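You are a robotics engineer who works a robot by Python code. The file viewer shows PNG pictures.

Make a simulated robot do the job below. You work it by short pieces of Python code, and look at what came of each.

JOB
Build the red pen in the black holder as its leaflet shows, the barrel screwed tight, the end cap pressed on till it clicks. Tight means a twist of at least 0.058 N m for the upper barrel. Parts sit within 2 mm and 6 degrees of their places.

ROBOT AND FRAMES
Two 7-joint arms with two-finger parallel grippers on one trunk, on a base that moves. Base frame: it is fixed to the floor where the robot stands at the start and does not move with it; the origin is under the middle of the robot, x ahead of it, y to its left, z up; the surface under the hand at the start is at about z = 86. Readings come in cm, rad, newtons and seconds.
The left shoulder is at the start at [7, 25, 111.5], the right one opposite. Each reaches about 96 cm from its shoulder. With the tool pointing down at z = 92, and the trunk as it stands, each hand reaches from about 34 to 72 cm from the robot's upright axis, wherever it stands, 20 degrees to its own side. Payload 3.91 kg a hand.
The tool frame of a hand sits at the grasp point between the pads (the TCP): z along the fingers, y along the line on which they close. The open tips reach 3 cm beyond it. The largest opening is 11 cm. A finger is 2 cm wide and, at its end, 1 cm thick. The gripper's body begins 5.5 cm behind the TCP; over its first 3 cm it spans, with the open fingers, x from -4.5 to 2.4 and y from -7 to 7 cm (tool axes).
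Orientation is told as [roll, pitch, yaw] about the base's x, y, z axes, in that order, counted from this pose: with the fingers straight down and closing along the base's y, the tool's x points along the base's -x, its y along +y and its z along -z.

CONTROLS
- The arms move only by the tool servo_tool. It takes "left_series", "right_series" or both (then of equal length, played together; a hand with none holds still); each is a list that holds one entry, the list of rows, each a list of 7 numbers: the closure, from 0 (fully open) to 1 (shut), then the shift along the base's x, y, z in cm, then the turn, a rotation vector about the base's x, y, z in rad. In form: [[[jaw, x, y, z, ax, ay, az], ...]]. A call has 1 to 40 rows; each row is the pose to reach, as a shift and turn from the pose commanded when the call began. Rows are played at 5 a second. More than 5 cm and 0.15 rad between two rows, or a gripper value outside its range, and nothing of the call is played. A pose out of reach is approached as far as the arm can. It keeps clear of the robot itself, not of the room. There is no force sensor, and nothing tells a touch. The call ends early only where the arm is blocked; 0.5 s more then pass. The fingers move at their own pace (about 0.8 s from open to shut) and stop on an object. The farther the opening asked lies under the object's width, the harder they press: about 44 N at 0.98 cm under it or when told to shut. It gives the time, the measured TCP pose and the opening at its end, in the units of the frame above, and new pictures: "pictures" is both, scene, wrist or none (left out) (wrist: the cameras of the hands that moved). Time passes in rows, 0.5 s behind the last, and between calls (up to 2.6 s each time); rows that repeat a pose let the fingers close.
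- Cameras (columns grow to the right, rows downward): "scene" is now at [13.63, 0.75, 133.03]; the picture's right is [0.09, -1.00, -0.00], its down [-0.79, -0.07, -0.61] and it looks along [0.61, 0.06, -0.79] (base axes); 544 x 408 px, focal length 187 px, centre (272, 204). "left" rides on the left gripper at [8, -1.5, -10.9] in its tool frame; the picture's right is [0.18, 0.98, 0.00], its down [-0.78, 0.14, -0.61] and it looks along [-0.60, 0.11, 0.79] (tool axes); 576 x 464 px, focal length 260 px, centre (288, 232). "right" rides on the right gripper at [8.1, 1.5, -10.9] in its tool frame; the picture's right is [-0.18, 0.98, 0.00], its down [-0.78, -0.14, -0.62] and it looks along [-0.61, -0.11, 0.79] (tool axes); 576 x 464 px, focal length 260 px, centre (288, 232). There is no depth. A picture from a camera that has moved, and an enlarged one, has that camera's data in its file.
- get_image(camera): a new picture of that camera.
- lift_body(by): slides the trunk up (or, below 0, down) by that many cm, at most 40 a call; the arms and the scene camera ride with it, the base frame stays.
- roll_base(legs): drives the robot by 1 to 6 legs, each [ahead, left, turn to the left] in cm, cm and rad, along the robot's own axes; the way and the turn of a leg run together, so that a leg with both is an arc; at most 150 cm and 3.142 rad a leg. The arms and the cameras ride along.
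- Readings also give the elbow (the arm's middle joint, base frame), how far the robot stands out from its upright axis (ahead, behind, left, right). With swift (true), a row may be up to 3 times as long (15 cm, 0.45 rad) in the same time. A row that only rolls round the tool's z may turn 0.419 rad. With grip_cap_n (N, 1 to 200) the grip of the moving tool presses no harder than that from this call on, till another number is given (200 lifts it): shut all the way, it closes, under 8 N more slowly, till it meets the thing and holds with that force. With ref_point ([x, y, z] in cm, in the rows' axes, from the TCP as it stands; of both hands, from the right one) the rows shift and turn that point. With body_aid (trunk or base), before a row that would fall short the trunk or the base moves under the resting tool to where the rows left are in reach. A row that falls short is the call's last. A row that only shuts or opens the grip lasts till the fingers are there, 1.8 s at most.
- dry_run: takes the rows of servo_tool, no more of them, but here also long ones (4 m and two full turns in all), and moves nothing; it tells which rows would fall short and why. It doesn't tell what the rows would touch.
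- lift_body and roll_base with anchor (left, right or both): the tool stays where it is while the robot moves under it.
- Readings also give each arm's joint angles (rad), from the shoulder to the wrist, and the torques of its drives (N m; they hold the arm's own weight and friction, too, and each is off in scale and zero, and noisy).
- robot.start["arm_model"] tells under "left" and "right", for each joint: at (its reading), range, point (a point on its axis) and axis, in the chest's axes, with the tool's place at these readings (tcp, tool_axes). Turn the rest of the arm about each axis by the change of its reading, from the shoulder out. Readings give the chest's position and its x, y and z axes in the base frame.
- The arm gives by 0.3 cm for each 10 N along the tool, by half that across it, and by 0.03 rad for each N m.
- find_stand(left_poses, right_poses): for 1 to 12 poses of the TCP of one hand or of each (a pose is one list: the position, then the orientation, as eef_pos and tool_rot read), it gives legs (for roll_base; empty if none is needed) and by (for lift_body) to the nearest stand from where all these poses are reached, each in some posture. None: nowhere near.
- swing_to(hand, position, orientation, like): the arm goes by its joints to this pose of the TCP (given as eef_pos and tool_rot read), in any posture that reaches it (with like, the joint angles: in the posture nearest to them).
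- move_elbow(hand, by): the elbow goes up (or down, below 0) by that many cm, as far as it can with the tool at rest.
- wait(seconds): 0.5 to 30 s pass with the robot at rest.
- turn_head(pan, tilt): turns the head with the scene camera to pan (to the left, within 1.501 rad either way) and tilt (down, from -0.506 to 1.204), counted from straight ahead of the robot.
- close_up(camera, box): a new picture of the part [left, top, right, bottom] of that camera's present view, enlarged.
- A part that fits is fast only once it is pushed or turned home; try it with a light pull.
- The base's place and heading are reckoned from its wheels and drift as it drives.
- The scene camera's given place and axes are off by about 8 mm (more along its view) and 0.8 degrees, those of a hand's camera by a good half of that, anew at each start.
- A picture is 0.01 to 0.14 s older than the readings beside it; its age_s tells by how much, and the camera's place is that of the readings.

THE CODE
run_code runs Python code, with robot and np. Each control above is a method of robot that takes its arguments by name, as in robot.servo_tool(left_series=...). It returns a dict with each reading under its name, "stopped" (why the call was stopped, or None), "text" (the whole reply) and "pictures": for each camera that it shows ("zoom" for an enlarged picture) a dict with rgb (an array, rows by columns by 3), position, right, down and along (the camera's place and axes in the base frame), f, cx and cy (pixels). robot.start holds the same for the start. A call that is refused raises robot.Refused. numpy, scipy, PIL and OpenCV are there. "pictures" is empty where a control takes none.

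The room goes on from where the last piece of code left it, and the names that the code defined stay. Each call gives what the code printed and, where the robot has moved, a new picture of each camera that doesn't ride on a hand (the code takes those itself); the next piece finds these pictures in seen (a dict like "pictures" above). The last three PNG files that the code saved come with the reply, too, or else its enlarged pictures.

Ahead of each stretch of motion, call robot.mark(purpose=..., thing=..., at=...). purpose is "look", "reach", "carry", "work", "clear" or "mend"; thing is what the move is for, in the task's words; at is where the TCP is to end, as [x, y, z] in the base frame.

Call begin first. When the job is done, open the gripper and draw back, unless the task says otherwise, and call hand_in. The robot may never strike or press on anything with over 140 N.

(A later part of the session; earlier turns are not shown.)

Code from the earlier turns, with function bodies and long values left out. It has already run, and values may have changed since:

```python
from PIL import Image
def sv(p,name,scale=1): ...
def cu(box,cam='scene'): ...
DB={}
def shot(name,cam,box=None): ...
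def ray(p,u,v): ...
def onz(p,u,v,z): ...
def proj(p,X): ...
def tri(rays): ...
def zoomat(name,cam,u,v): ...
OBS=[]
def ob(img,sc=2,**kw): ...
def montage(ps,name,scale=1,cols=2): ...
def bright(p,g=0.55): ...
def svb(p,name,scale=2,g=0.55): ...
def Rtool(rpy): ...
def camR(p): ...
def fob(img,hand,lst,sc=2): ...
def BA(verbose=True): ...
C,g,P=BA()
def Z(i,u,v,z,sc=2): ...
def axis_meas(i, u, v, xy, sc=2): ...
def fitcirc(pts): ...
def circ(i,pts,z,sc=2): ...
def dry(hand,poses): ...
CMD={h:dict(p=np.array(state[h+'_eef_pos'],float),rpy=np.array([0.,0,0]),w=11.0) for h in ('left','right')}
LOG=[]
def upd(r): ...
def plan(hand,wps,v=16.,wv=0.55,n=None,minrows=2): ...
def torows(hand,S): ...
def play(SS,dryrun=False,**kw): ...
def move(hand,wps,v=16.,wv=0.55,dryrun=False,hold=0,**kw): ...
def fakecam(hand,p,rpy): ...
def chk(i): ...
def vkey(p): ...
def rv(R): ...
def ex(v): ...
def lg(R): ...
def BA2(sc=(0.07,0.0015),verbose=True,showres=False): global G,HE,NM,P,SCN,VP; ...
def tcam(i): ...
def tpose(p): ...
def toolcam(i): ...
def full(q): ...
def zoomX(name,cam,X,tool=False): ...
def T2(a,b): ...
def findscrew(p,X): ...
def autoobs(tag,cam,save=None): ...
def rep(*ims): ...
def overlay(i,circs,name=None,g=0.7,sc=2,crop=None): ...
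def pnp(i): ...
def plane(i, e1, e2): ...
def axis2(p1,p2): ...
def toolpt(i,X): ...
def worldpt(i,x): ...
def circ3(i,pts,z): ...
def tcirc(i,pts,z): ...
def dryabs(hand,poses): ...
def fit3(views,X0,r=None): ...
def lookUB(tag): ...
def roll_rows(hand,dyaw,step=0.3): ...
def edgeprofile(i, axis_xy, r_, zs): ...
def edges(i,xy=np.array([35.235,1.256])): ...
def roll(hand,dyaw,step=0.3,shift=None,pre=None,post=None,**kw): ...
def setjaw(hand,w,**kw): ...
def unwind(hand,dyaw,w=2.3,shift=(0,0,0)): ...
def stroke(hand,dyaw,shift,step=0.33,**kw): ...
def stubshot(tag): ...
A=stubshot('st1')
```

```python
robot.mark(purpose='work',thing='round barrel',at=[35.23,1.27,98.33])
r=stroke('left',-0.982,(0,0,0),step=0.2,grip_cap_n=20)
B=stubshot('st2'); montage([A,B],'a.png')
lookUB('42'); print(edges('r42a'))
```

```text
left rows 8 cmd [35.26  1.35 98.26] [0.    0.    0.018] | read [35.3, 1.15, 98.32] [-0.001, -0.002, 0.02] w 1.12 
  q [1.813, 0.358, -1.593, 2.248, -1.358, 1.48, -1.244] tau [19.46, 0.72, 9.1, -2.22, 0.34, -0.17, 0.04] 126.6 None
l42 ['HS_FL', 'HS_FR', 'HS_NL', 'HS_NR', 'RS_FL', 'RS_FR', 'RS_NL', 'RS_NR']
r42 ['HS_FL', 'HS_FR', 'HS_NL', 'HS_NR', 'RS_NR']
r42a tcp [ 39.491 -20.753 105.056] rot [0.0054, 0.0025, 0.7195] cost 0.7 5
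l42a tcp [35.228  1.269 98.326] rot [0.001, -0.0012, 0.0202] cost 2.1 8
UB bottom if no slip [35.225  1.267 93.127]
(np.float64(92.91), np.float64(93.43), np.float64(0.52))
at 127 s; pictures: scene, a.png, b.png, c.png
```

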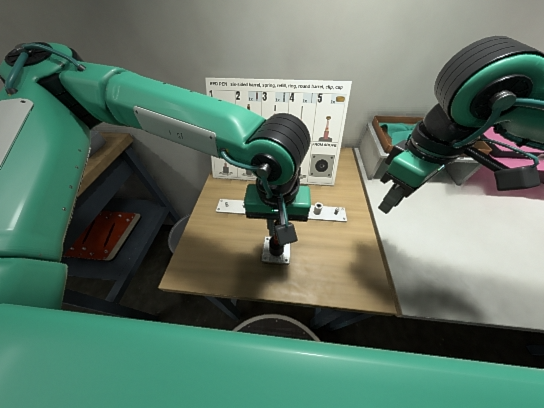

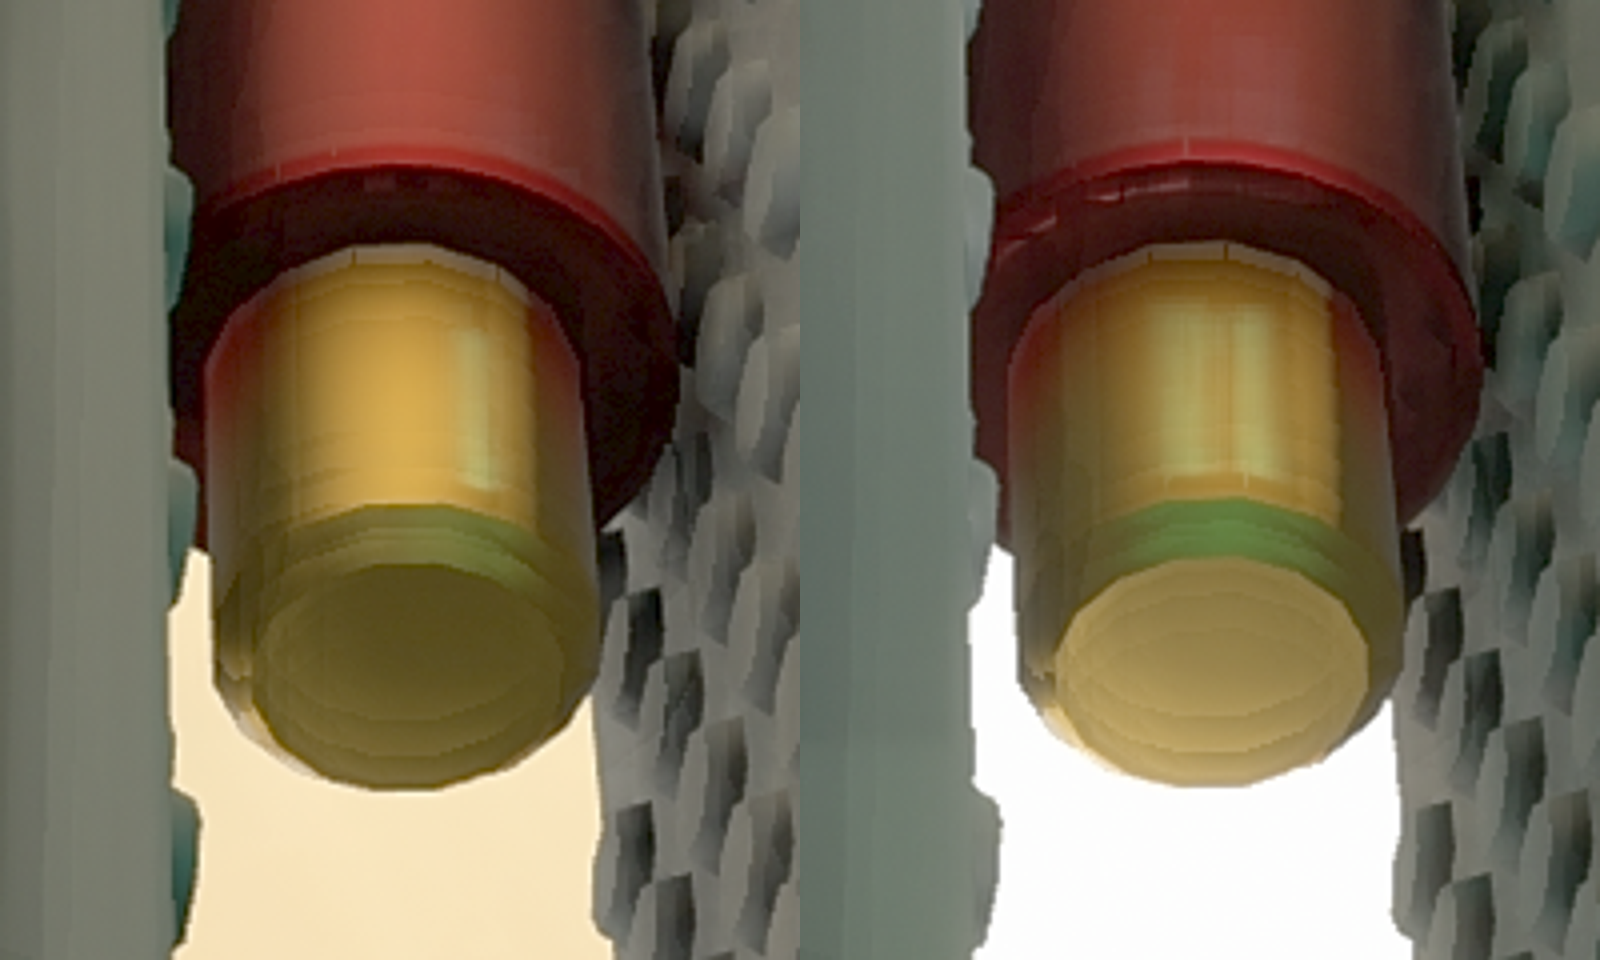

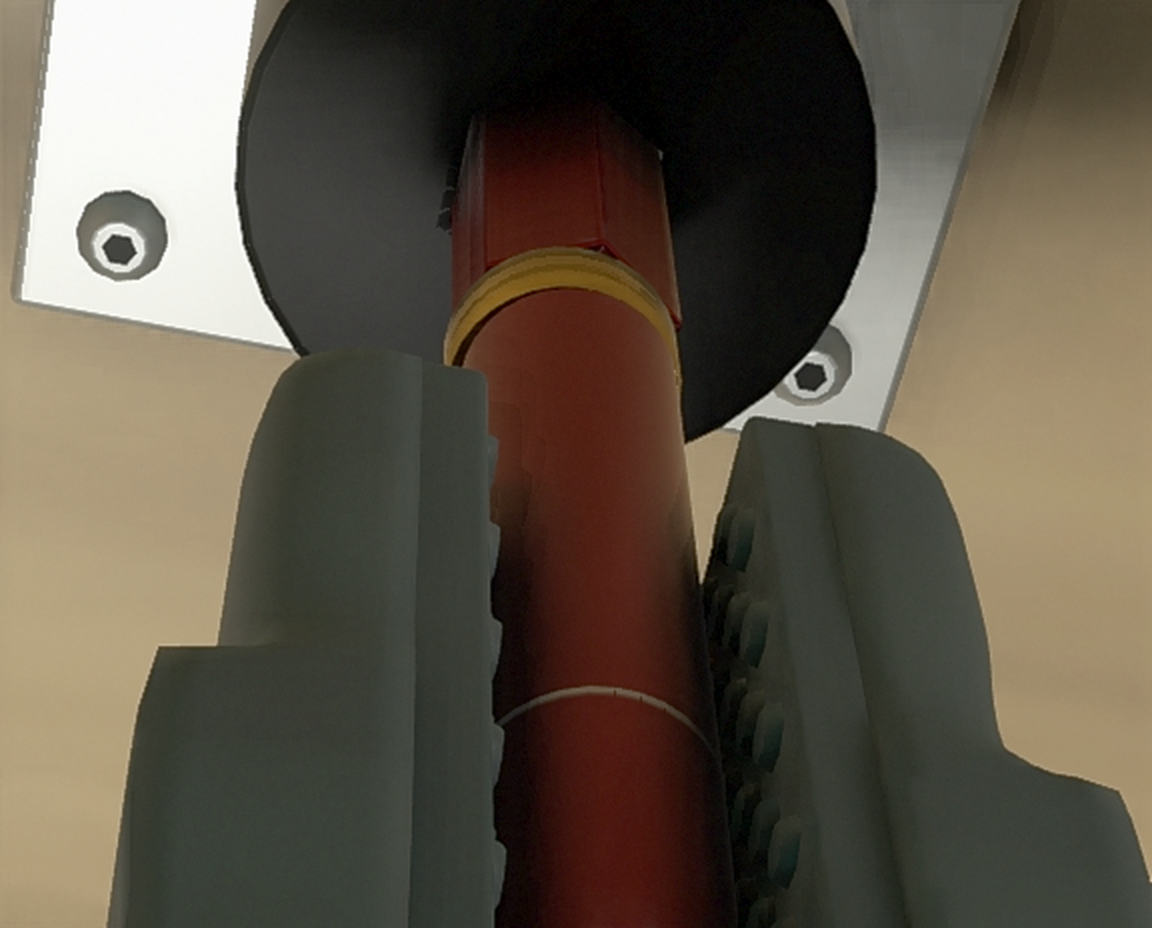

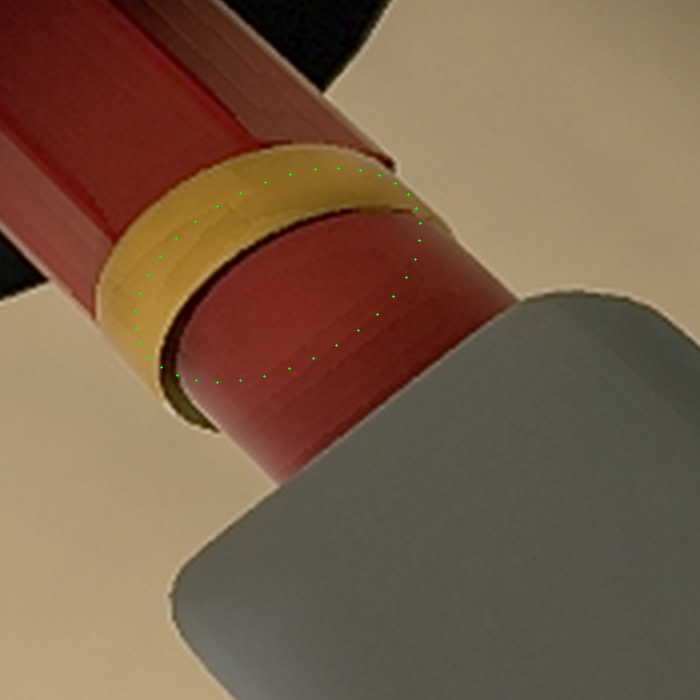

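```python
r=roll('left',-0.982,0.2)
C3=stubshot('st3'); montage([B,C3],'a.png')
lookUB('43'); print(edges('r43a'))
```

```text
left rows 6 cmd [35.26  1.35 98.26] [ 0.     0.    -0.964] | read [35.25, 1.19, 98.33] [0.001, 0.005, -0.96] w 1.12 
  q [1.737, 0.356, -1.527, 2.246, -1.386, 1.555, -2.21] tau [20.17, 0.37, 10.27, -1.98, 0.27, -0.1, 0.02] 128.2 None
l43 ['HS_FL', 'HS_NL', 'HS_NR']
r43 ['HS_FL', 'HS_FR', 'HS_NL', 'HS_NR', 'RS_NR']
r43a tcp [ 39.516 -20.749 105.059] rot [0.0052, 0.0025, 0.72] cost 0.5 5
l43a tcp [35.19   1.323 98.34 ] rot [0.0005, 0.0041, -0.9605] cost 1.9 3
UB bottom if no slip [35.168  1.346 93.142]
(np.float64(92.91), np.float64(93.43), np.float64(0.52))
at 128 s; pictures: scene, a.png, b.png, c.png
```

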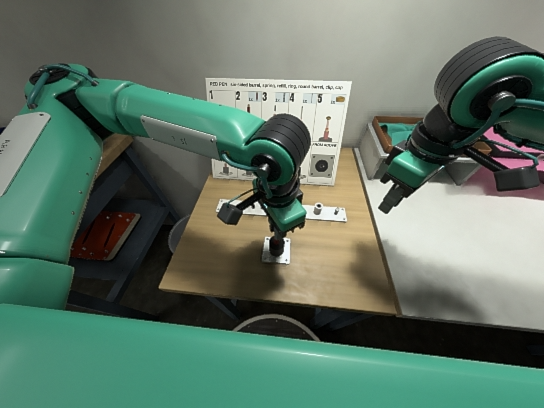

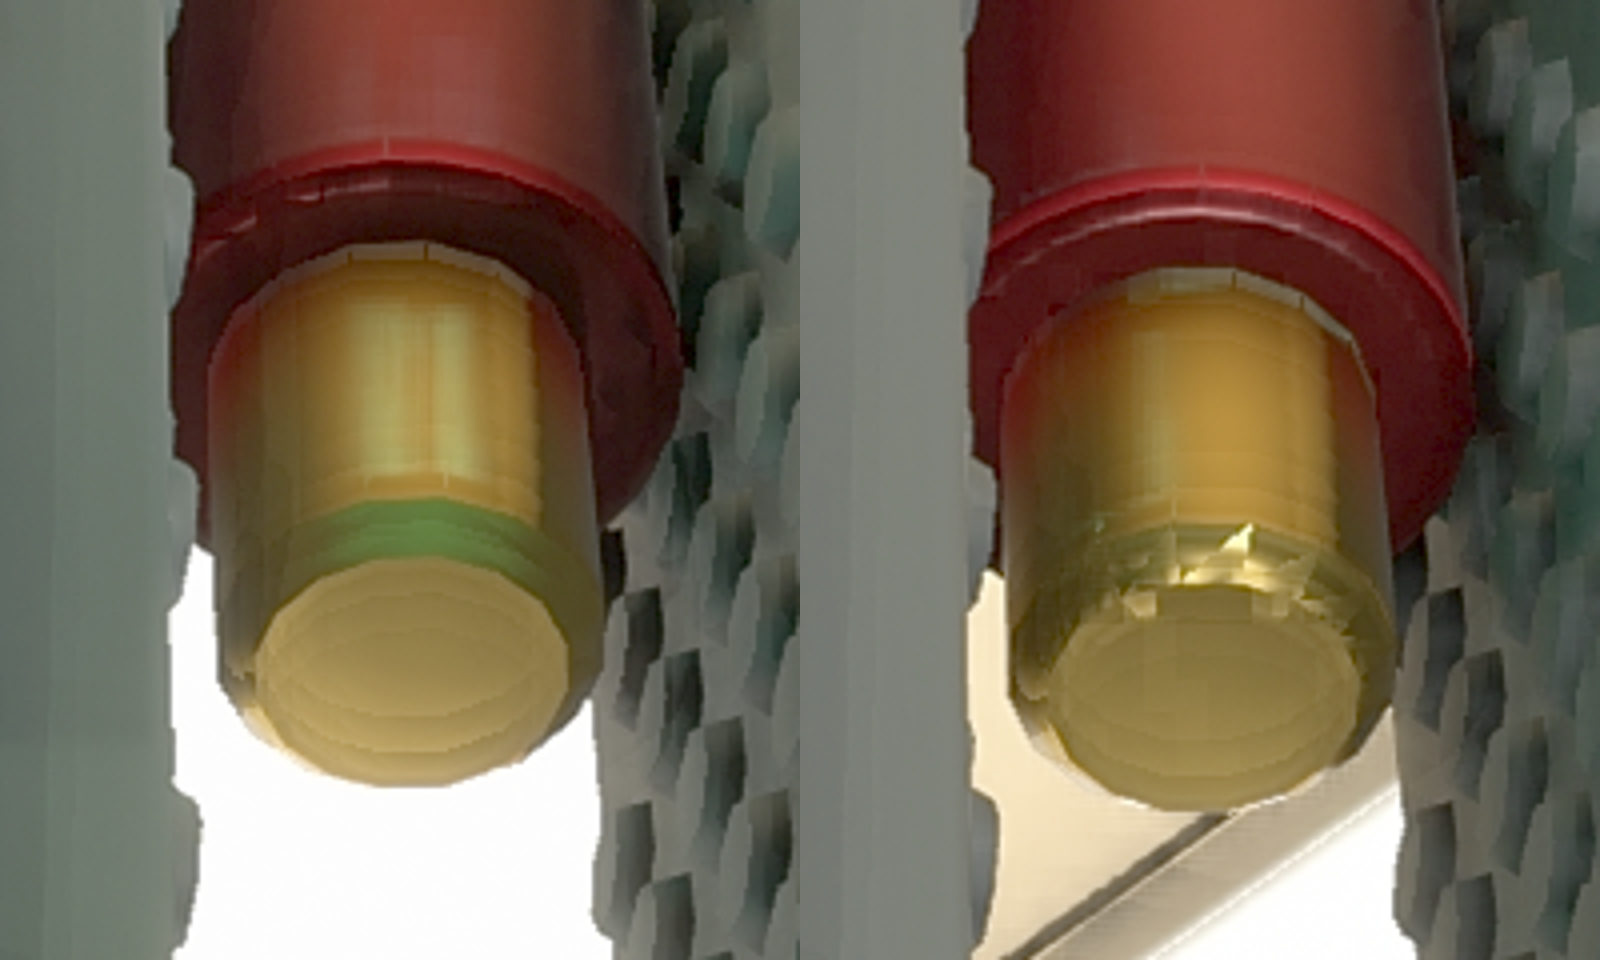

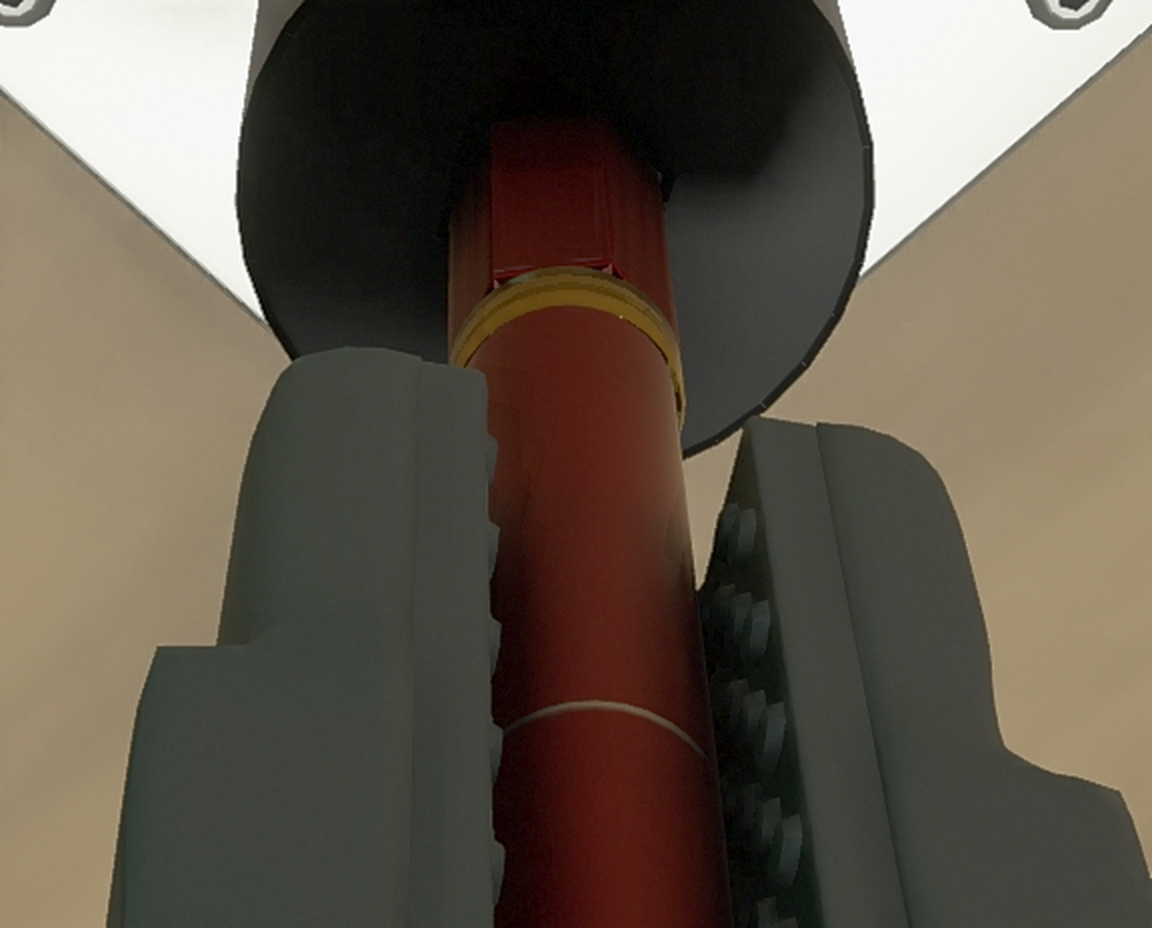

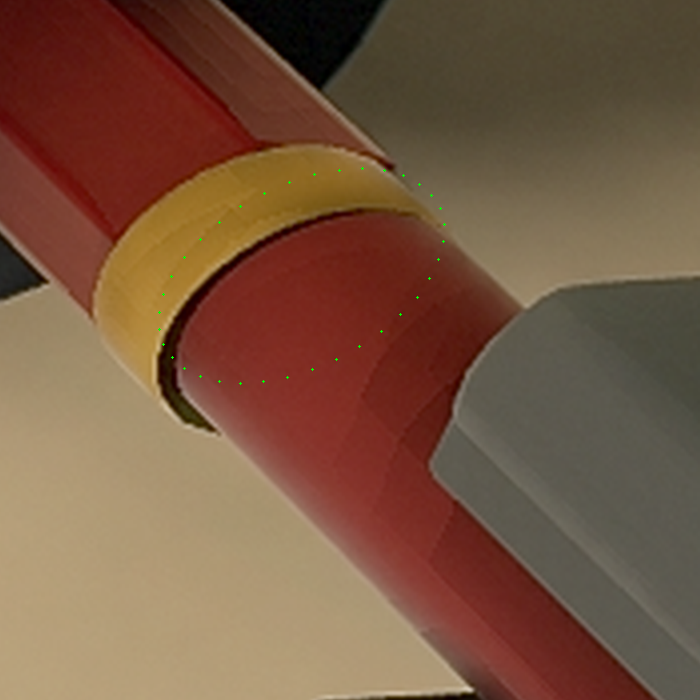

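```python
r=roll('left',-0.196,0.1)
D4=stubshot('st4'); montage([C3,D4],'a.png')
print([ (L['t'],L['left_joint torques'][6]) for L in LOG[-24:]])
```

```text
left rows 3 cmd [35.26  1.35 98.26] [ 0.    0.   -1.16] | read [35.12, 1.46, 98.36] [0.002, 0.002, -1.154] w 1.11 
  q [1.731, 0.358, -1.525, 2.251, -1.393, 1.559, -2.402] tau [19.62, 0.6, 9.48, -1.81, 0.23, -0.14, 0.04] 129.1 None
[(55.8, 0.14), (57.1, 0.13), (58.2, 0.1), (60.2, 0.13), (67.7, 0.08), (69.3, 0.1), (71.1, 0.12), (78.1, 0.09), (80.2, 0.15), (81.6, 0.14), (82.5, 0.07), (85.3, 0.1), (87.9, 0.04), (92.2, 0.06), (97.6, 0.1), (102.3, 0.02), (107.8, 0.09), (112.2, 0.12), (117.6, 0.12), (121.2, 0.15), (124.6, 0.09), (126.6, 0.04), (128.2, 0.02), (129.1, 0.04)]
at 129 s; pictures: scene, a.png
```

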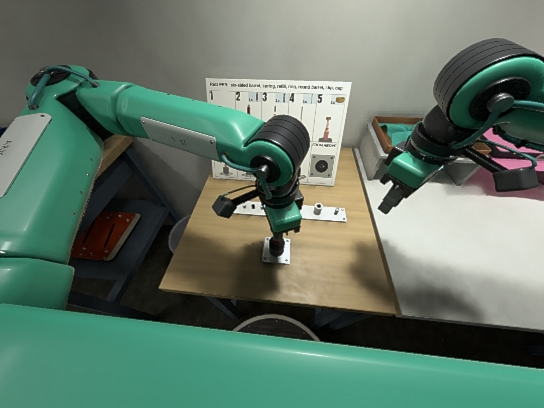

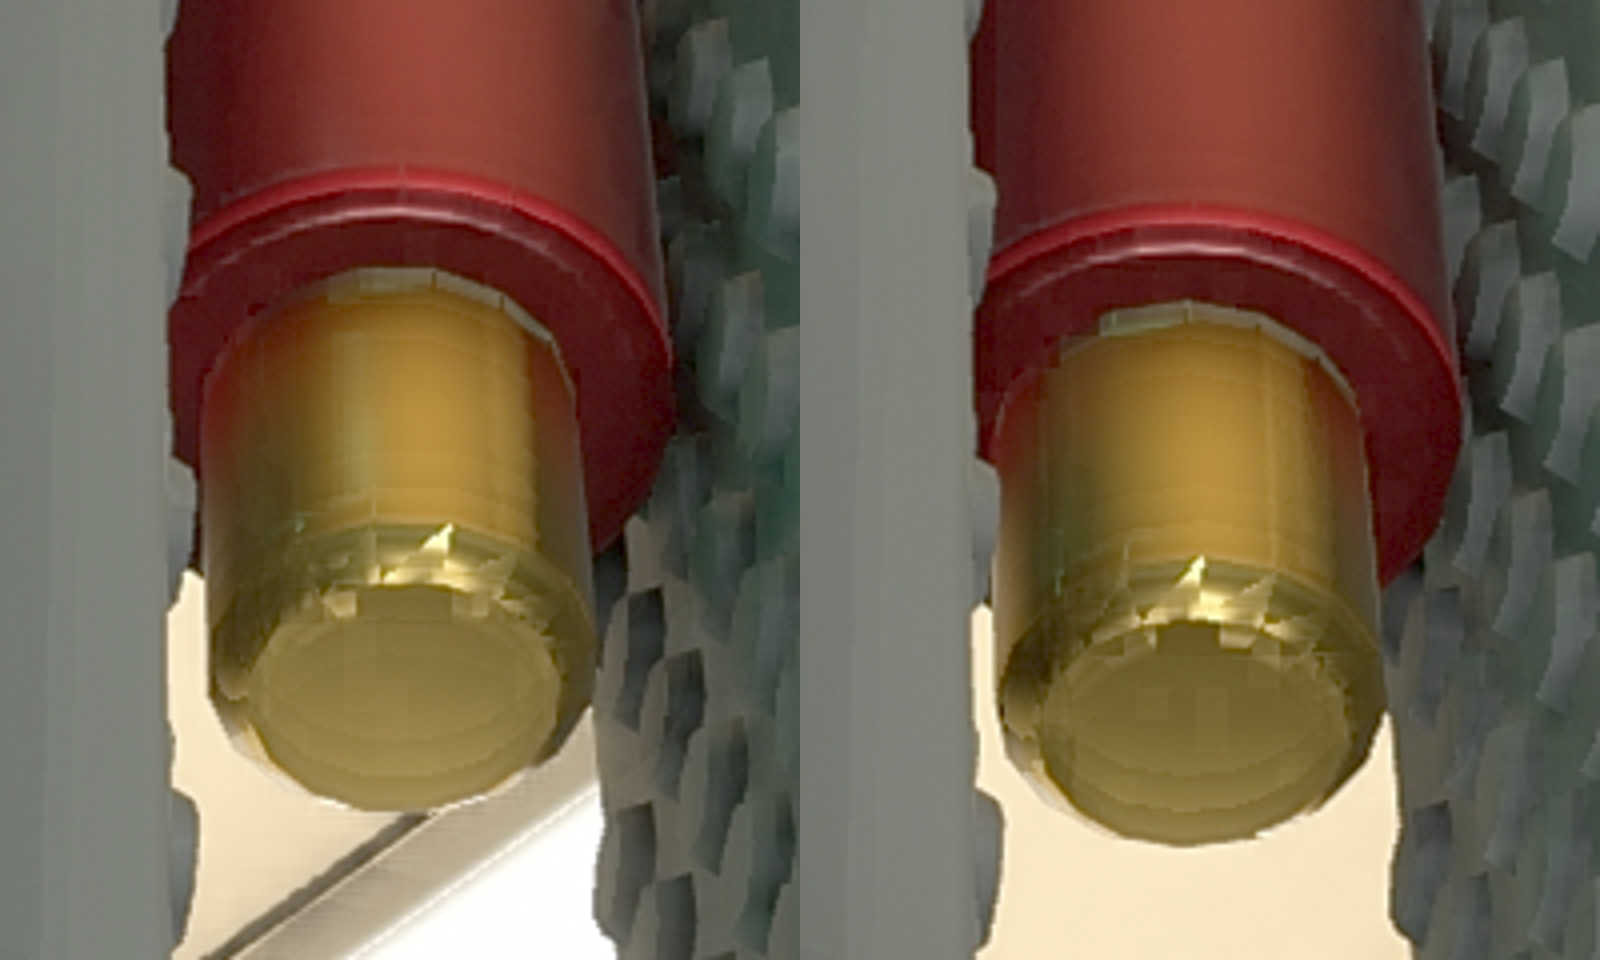

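```python
robot.mark(purpose='work',thing='round barrel',at=[35.22,1.28,98.33])
r=stroke('left',-0.30,(0.03,-0.04,0),step=0.1,grip_cap_n=34)
E5=stubshot('st5'); montage([D4,E5],'a.png')
lookUB('44'); print(edges('r44a'))
```

```text
left rows 6 cmd [35.29  1.31 98.26] [ 0.    0.   -1.46] | read [35.28, 1.39, 98.35] [-0.003, 0.003, -1.456] w 1.1 
  q [1.707, 0.356, -1.504, 2.244, -1.4, 1.581, -2.705] tau [19.87, -0.29, 9.49, -2.45, 0.11, -0.05, -0.02] 130.7 None
l44 ['HS_FL', 'HS_NL', 'HS_NR']
r44 ['HS_FL', 'HS_FR', 'HS_NL', 'HS_NR', 'RS_NR']
r44a tcp [ 39.494 -20.748 105.057] rot [0.0051, 0.0025, 0.7194] cost 0.7 5
l44a tcp [35.273  1.318 98.333] rot [-0.004, 0.0027, -1.4582] cost 1.5 3
UB bottom if no slip [35.243  1.339 93.135]
(np.float64(92.91), np.float64(93.43), np.float64(0.52))
at 131 s; pictures: scene, a.png, b.png, c.png
```

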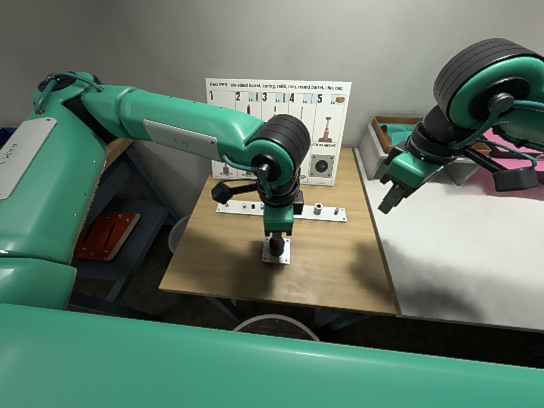

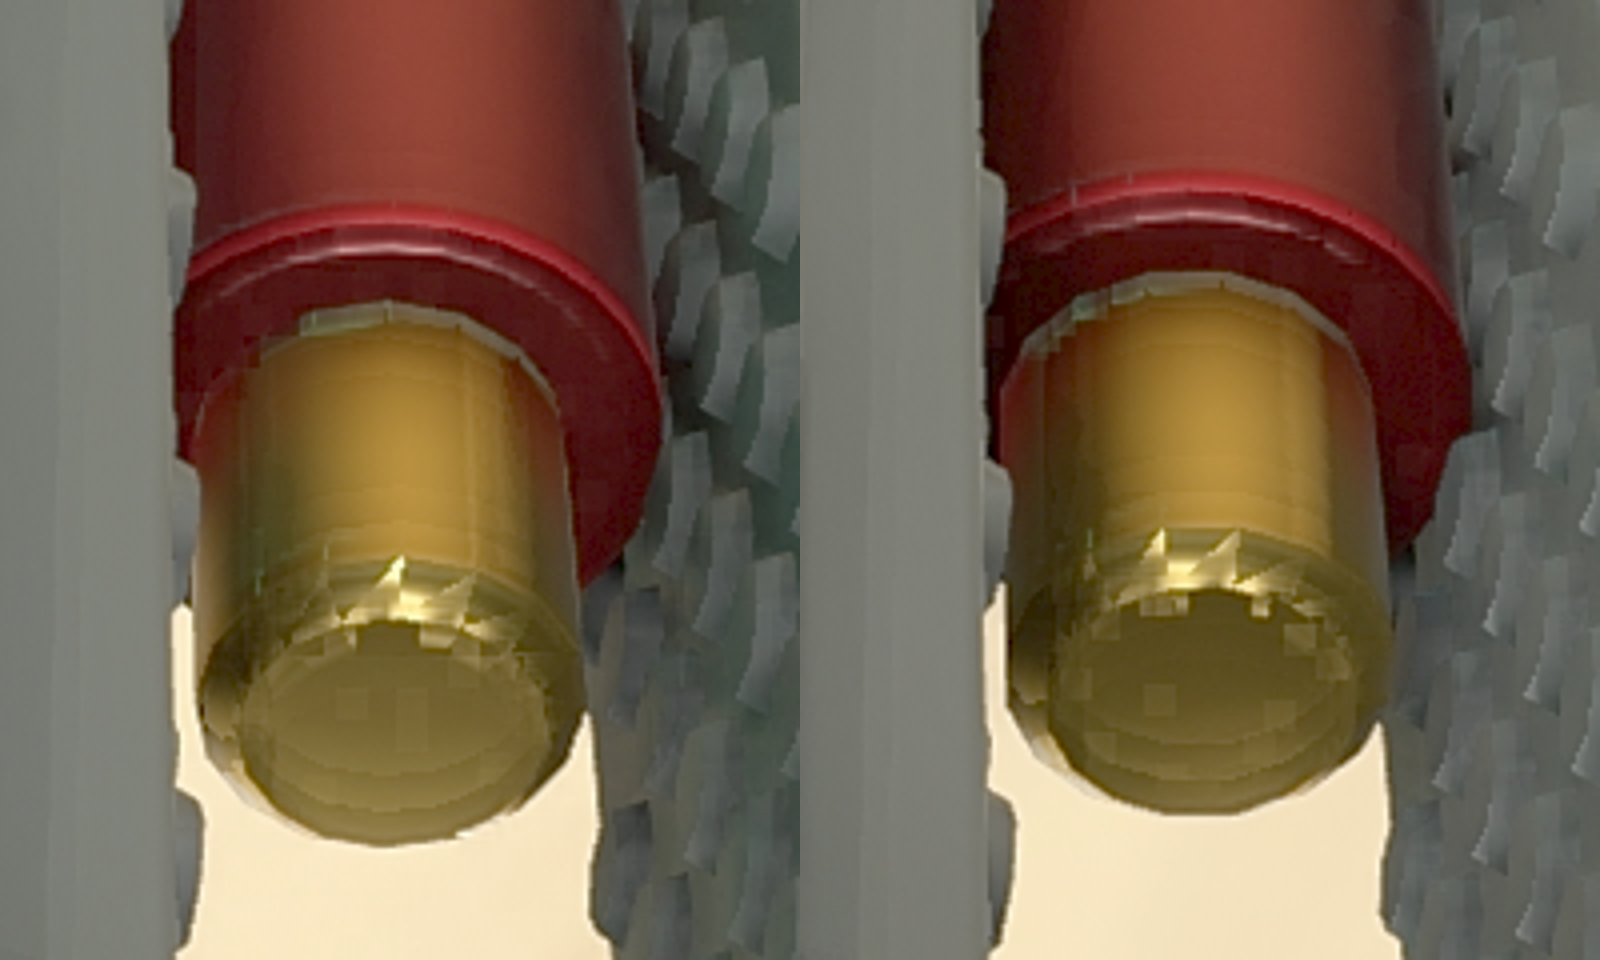

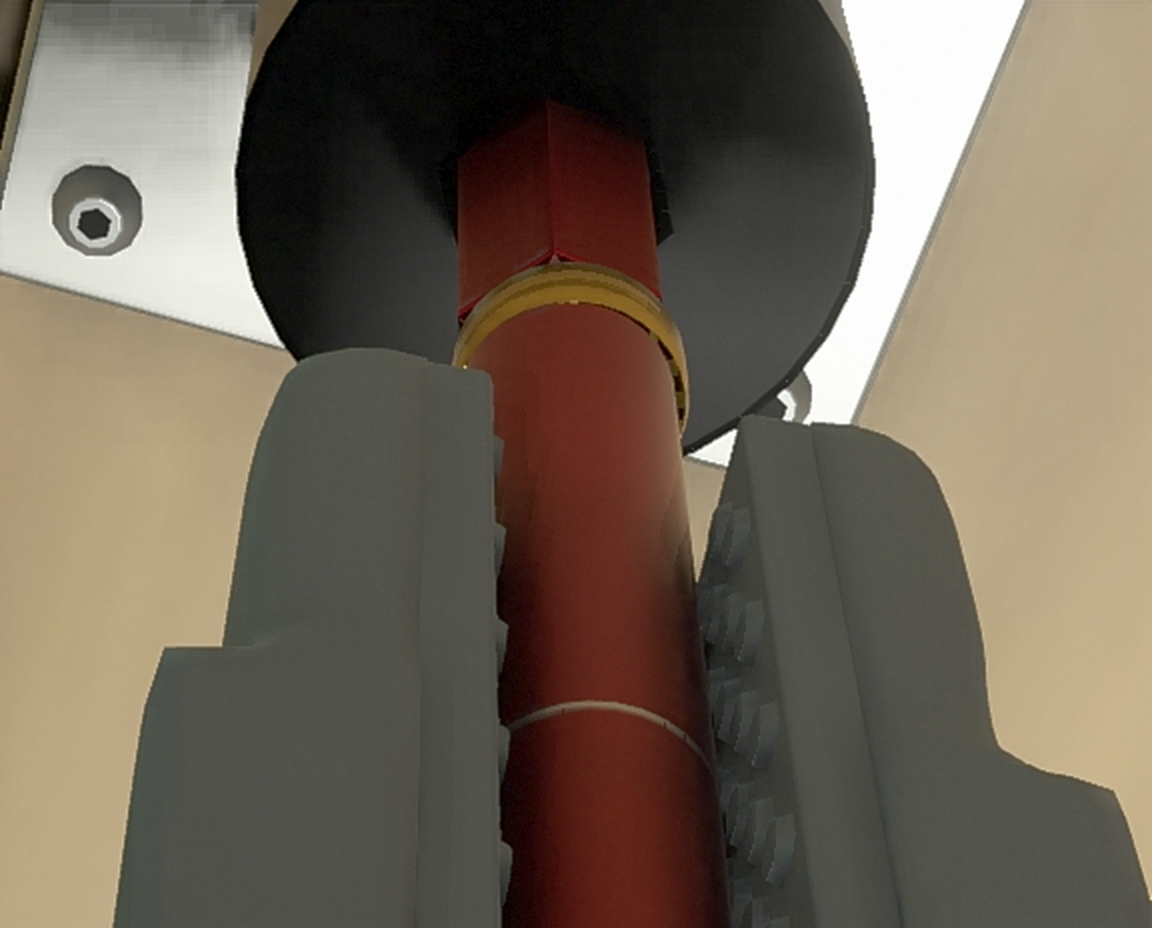

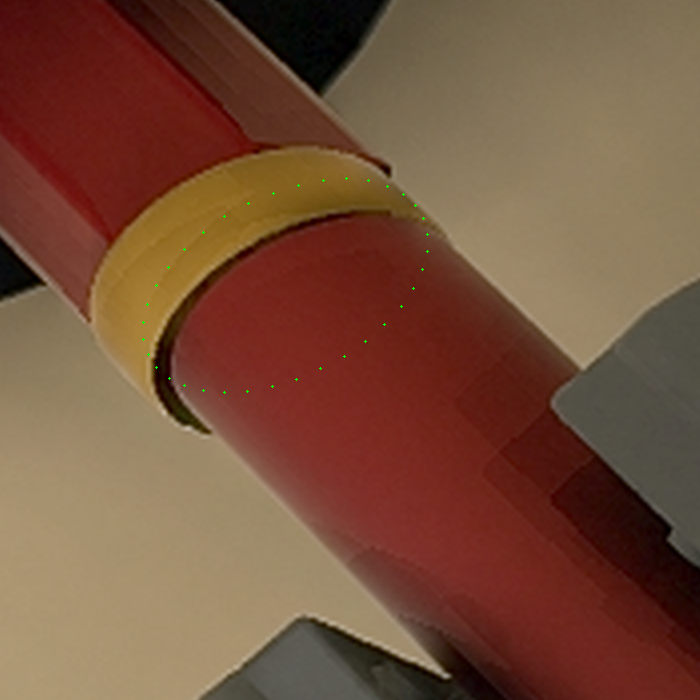

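```python
for p,y in (((39.5,21.5,108),-0.75),((39,21,107),-0.8),((38.5,21.5,108),-0.9)):
    fc=fakecam('left',p,[0,0,y]); print(p,y,fc['position'],proj(fc,[[35.2,1.3,z] for z in (87,95,99.4,102)]).ravel())
robot.mark(purpose='clear',thing='round barrel',at=[35.25,1.3,104.5])
S0=np.r_[CMD['left']['p'],CMD['left']['rpy'],2.6]; CMD['left']['w']=2.6
S=np.vstack([S0,S0,plan('left',[dict(d=(0,0,6.3))],v=10)])
r=play({'left':S})
a=zoomX('l45a','left',[35.23,1.27,98]); b=zoomX('r45a','right',[35.23,1.27,98.5]); svb(a,'a.png',2,0.7); svb(b,'b.png',2,0.7)
autoobs('l45','left'); autoobs('r45','right'); pnp('l45a'); pnp('r45a')
```

```text
(39.5, 21.5, 108) -0.75 [ 32.482  25.324 118.751] [145.957 175.915 114.179 208.848  89.761 234.154  71.804 252.764]
(39, 21, 107) -0.8 [ 32.182  25.17  117.751] [153.693 186.776 123.513 222.313 100.287 249.661  83.188 269.795]
(38.5, 21.5, 108) -0.9 [ 32.132  26.33  118.751] [168.47  199.2   143.674 234.61  125.062 261.189 111.612 280.397]
left rows 8 cmd [ 35.29   1.31 104.56] [ 0.    0.   -1.46] | read [35.33, 1.26, 104.44] [-0.004, 0.005, -1.458] w 2.6 
  q [1.806, 0.356, -1.403, 2.196, -1.243, 1.642, -2.73] tau [20.4, 0.09, 9.62, -3.17, 0.2, -0.15, 0.11]
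t 132.8 chest [0.36, -0.2, 111.24] 
l45 ['HS_FL', 'HS_FR', 'HS_NR']
r45 ['HS_FL', 'HS_FR', 'HS_NL', 'HS_NR', 'RS_NR']
l45a tcp [ 35.339   1.244 104.458] rot [-0.0052, 0.0051, -1.4591] cost 1.9 3
r45a tcp [ 39.504 -20.744 105.057] rot [0.0052, 0.0026, 0.7195] cost 1.0 5
at 133 s; pictures: scene, a.png, b.png
```

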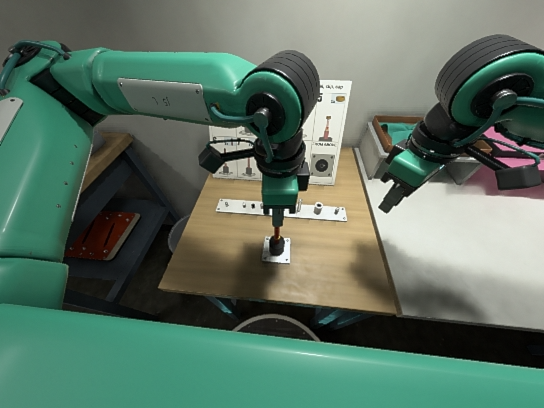

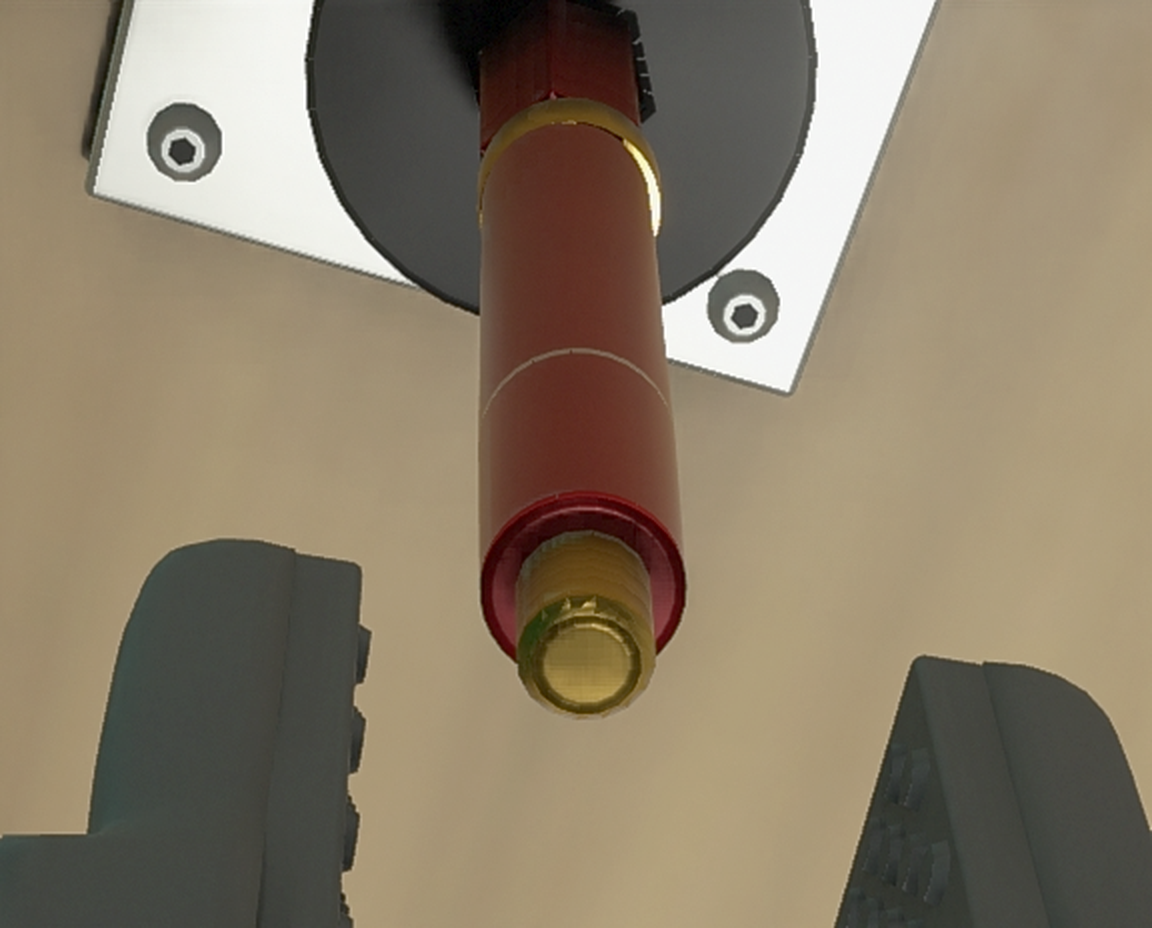

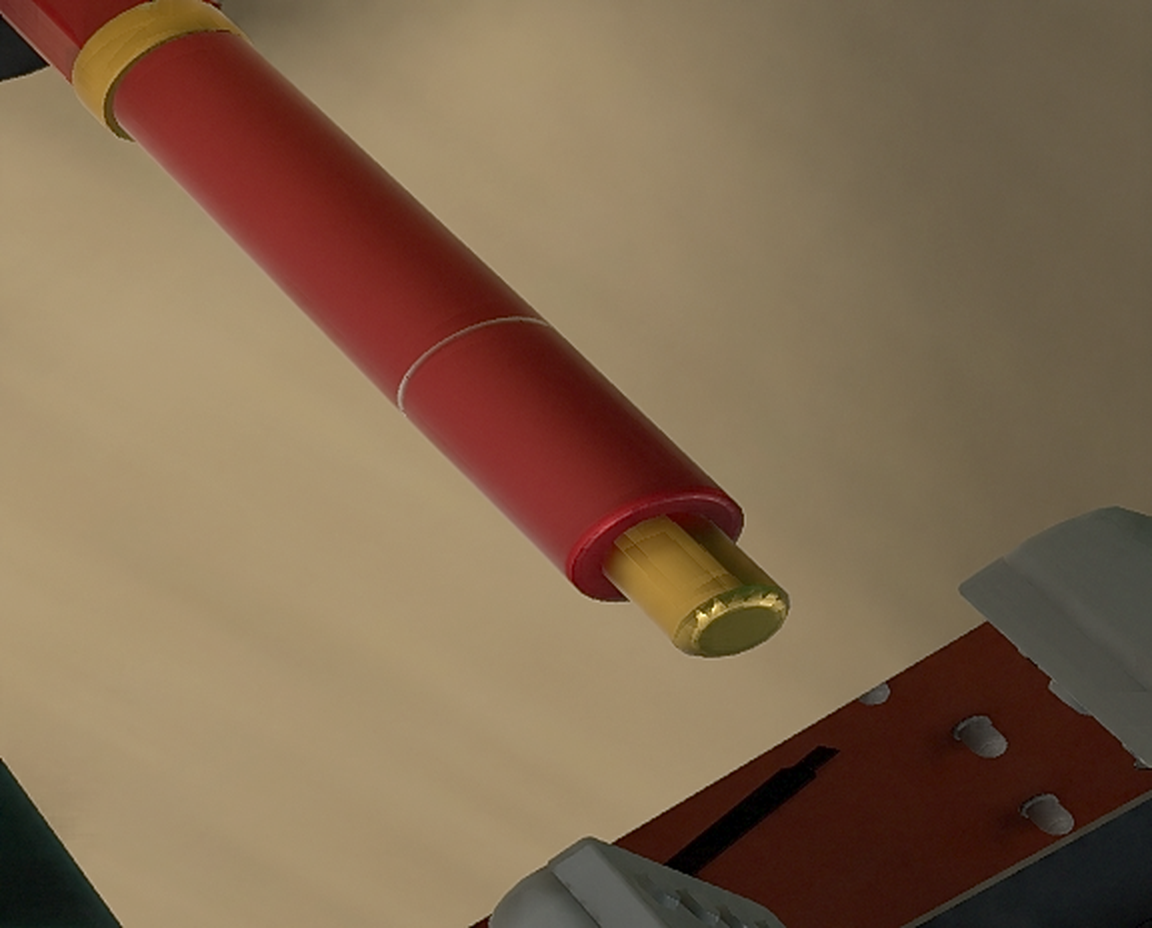

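```python
print('stub top',T2(('l45a',587,665),('r45a',739,629)))
print('shoulder',fit3([('l45a',[(481,590),(510,523),(583,492),(655,520),(688,592),(500,648),(672,645)]),('r45a',[(567,573),(590,532),(640,501),(700,489),(744,520),(605,601)])],[35.2,1.3,99.4]))
robot.mark(purpose='reach',thing='clip',at=[48.17,-4.2,95.7])
wl=[dict(p=(39.5,21.5,108),rpy=(0,0,-0.8),w=2.0)]; wr=[dict(p=(47.5,-5.5,100.5),yaw=-1.4,w=2.4),dict(p=(48.26,-4.25,95.7),yaw=-np.pi/2,v=6)]
n=len(plan('right',wr,wv=0.7))
r=play({'right':plan('right',wr,wv=0.7,n=n),'left':plan('left',wl,n=16)})
a=zoomX('r46a','right',[48.2,-4.2,90.5]); svb(a,'a.png',2,0.7)
autoobs('l46','left'); autoobs('r46','right'); pnp('r46a'); pnp('l46_F')
```

```text
stub top (array([ 35.251,   1.265, 100.304]), 0.003)
shoulder (array([35.253,  1.261, 99.435,  0.587]), np.float64(0.016562940063868825))
right rows 30 cmd [48.26 -4.25 95.7 ] [ 0.     0.    -1.571] | read [48.16, -4.1, 95.66] [-0.003, 0.004, -1.575] w 2.32 
  q [1.841, 0.445, -1.777, 1.97, -1.377, 1.395, -0.084] tau [14.81, 0.74, 5.44, -2.8, 0.04, -0.09, -0.14]
left rows 30 cmd [ 39.5  21.5 108. ] [ 0.   0.  -0.8] | read [39.45, 21.47, 108.2] [-0.003, -0.002, -0.802] w 1.99 
  q [1.857, 0.953, -1.372, 2.279, -1.159, 1.777, -2.559] tau [15.99, -3.08, 8.98, -4.45, 0.11, -0.14, 0.17]
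t 139.9 chest [0.36, 0.04, 111.52] 
l46 ['HS_FL', 'HS_FR', 'HS_NL', 'HS_NR', 'RS_NL']
r46 ['HS_FL', 'HS_FR', 'HS_NL', 'RS_NR']
r46a tcp [48.169 -4.15  95.723] rot [-0.0039, 0.0027, -1.5741] cost 1.1 4
l46_F tcp [ 39.491  21.41  108.039] rot [-0.0034, -0.0023, -0.8045] cost 0.3 5
at 140 s; pictures: scene, a.png
```

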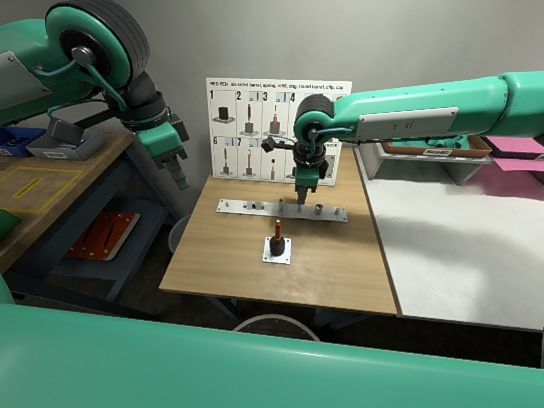

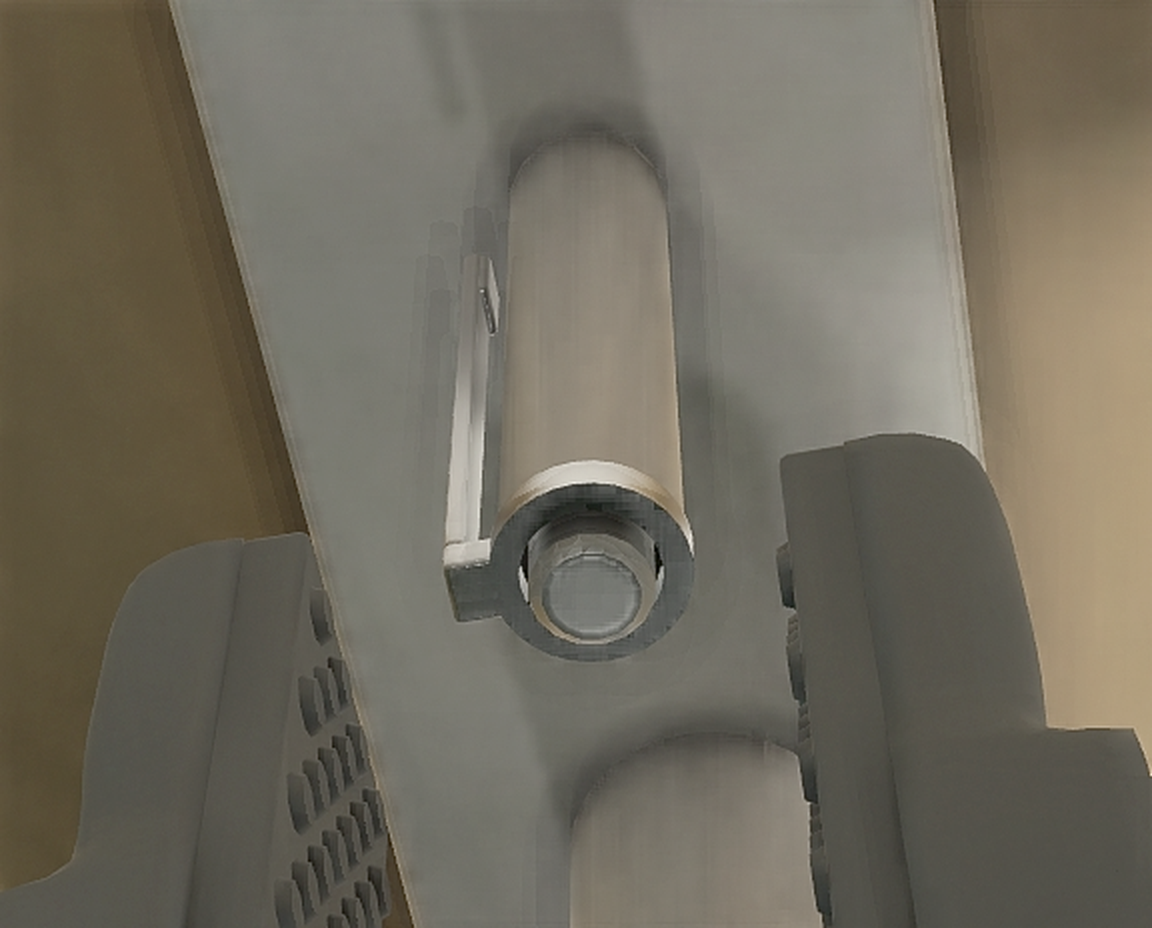

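```python
OBS.append(('r46a','KP',592/2,598/2)); BA2(verbose=False); rep('r46a'); print(P['KP'],P['HOLE'],P['CAP'])
X,e=fit3([('r46a',[(593,484),(530,503),(660,505),(694,570),(670,630),(593,661),(525,637),(492,560)]),('r1d',[(236,545),(262,595),(315,618),(385,592),(422,515),(400,465),(262,478)])],[48.24,-4.24,91.6]); print('ring top',X,e); KT=X[:3]
print('inner',circ3('r46a',[(518,570),(664,570),(593,506),(540,525),(648,528)],KT[2]))
for z in KT[2]-np.array([0.2,0.25,0.3]): print('ring bottom',z,[round(float(np.linalg.norm(Z('r46a',u,v,z)[:2]-KT[:2])),3) for u,v in [(593,460),(540,475),(650,478)]])
print('post',axis_meas('r46a',503,400,P['KP'][:2]),axis_meas('r46a',677,400,P['KP'][:2]))
print('tab',[Z('r46a',u,v,KT[2]) for u,v in [(446,567),(456,622),(488,562),(500,616)]],[Z('r1d',u,v,KT[2]) for u,v in [(297,412),(357,404)]])
print('arm low',T2(('r46a',463,256),('r1d',231,194)),'bump',axis_meas('r46a',498,320,KT[:2]),'arm inner',axis_meas('r46a',484,450,KT[:2]),'outer',axis_meas('r46a',451,450,KT[:2]))
```

```text
r46a tcp [48.176 -4.145 95.695] rot [-0.0042, 0.0029, -1.5743]
[48.234 -4.264 91.952] [35.236  1.245 90.731] [48.231  9.492 88.043]
ring top [48.232 -4.268 91.686  0.573] 0.03073433893161015
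inner (array([48.237, -4.25 ]), np.float64(0.409))
ring bottom 91.48584294334555 [0.604, 0.585, 0.591]
ring bottom 91.43584294334555 [0.577, 0.561, 0.569]
ring bottom 91.38584294334555 [0.55, 0.538, 0.548]
post (-0.53, 89.658) (0.535, 89.687)
tab [array([47.44 , -4.083, 91.686]), array([47.422, -4.444, 91.686]), array([47.677, -4.093, 91.686]), array([47.676, -4.45 , 91.686])] [array([47.399, -4.446, 91.686]), array([47.414, -4.083, 91.686])]
arm low (array([47.429, -4.057, 87.682]), 0.003) bump (-0.579, 88.565) arm inner (-0.63, 90.311) outer (-0.826, 90.366)
at 140 s; pictures: none, as the robot has not moved
```

```python
robot.mark(purpose='reach',thing='clip',at=[48.11,-4.26,94.35])
r=move('right',[dict(d=(-0.05,-0.10,-1.34),w=2.0)],v=3)
autoobs('r47','right'); a=zoomX('r47a','right',[0,0,3.3],True); pnp('r47a'); svb(a,'a.png',2,0.7)
print(proj(tcam('r47a'),P['KP'])*2,toolpt('r47a',KT))
```

```text
right rows 5 cmd [48.21 -4.35 94.36] [ 0.     0.    -1.571] | read [47.99, -4.49, 94.29] [0.003, 0.001, -1.571] w 2.04 
  q [1.822, 0.45, -1.794, 1.986, -1.412, 1.377, -0.073] tau [14.25, 0.52, 5.81, -2.98, -0.06, -0.14, -0.21]
t 141.2 chest [0.35, 0.04, 111.51] 
r47 ['HS_FL', 'HS_FR', 'HS_NL']
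r47a tcp [48.034 -4.397 94.254] rot [0.0021, 0.0019, -1.5731] cost 0.8 3
[608.918 540.467] [0.124 0.192 2.569]
at 141 s; pictures: scene, a.png
```

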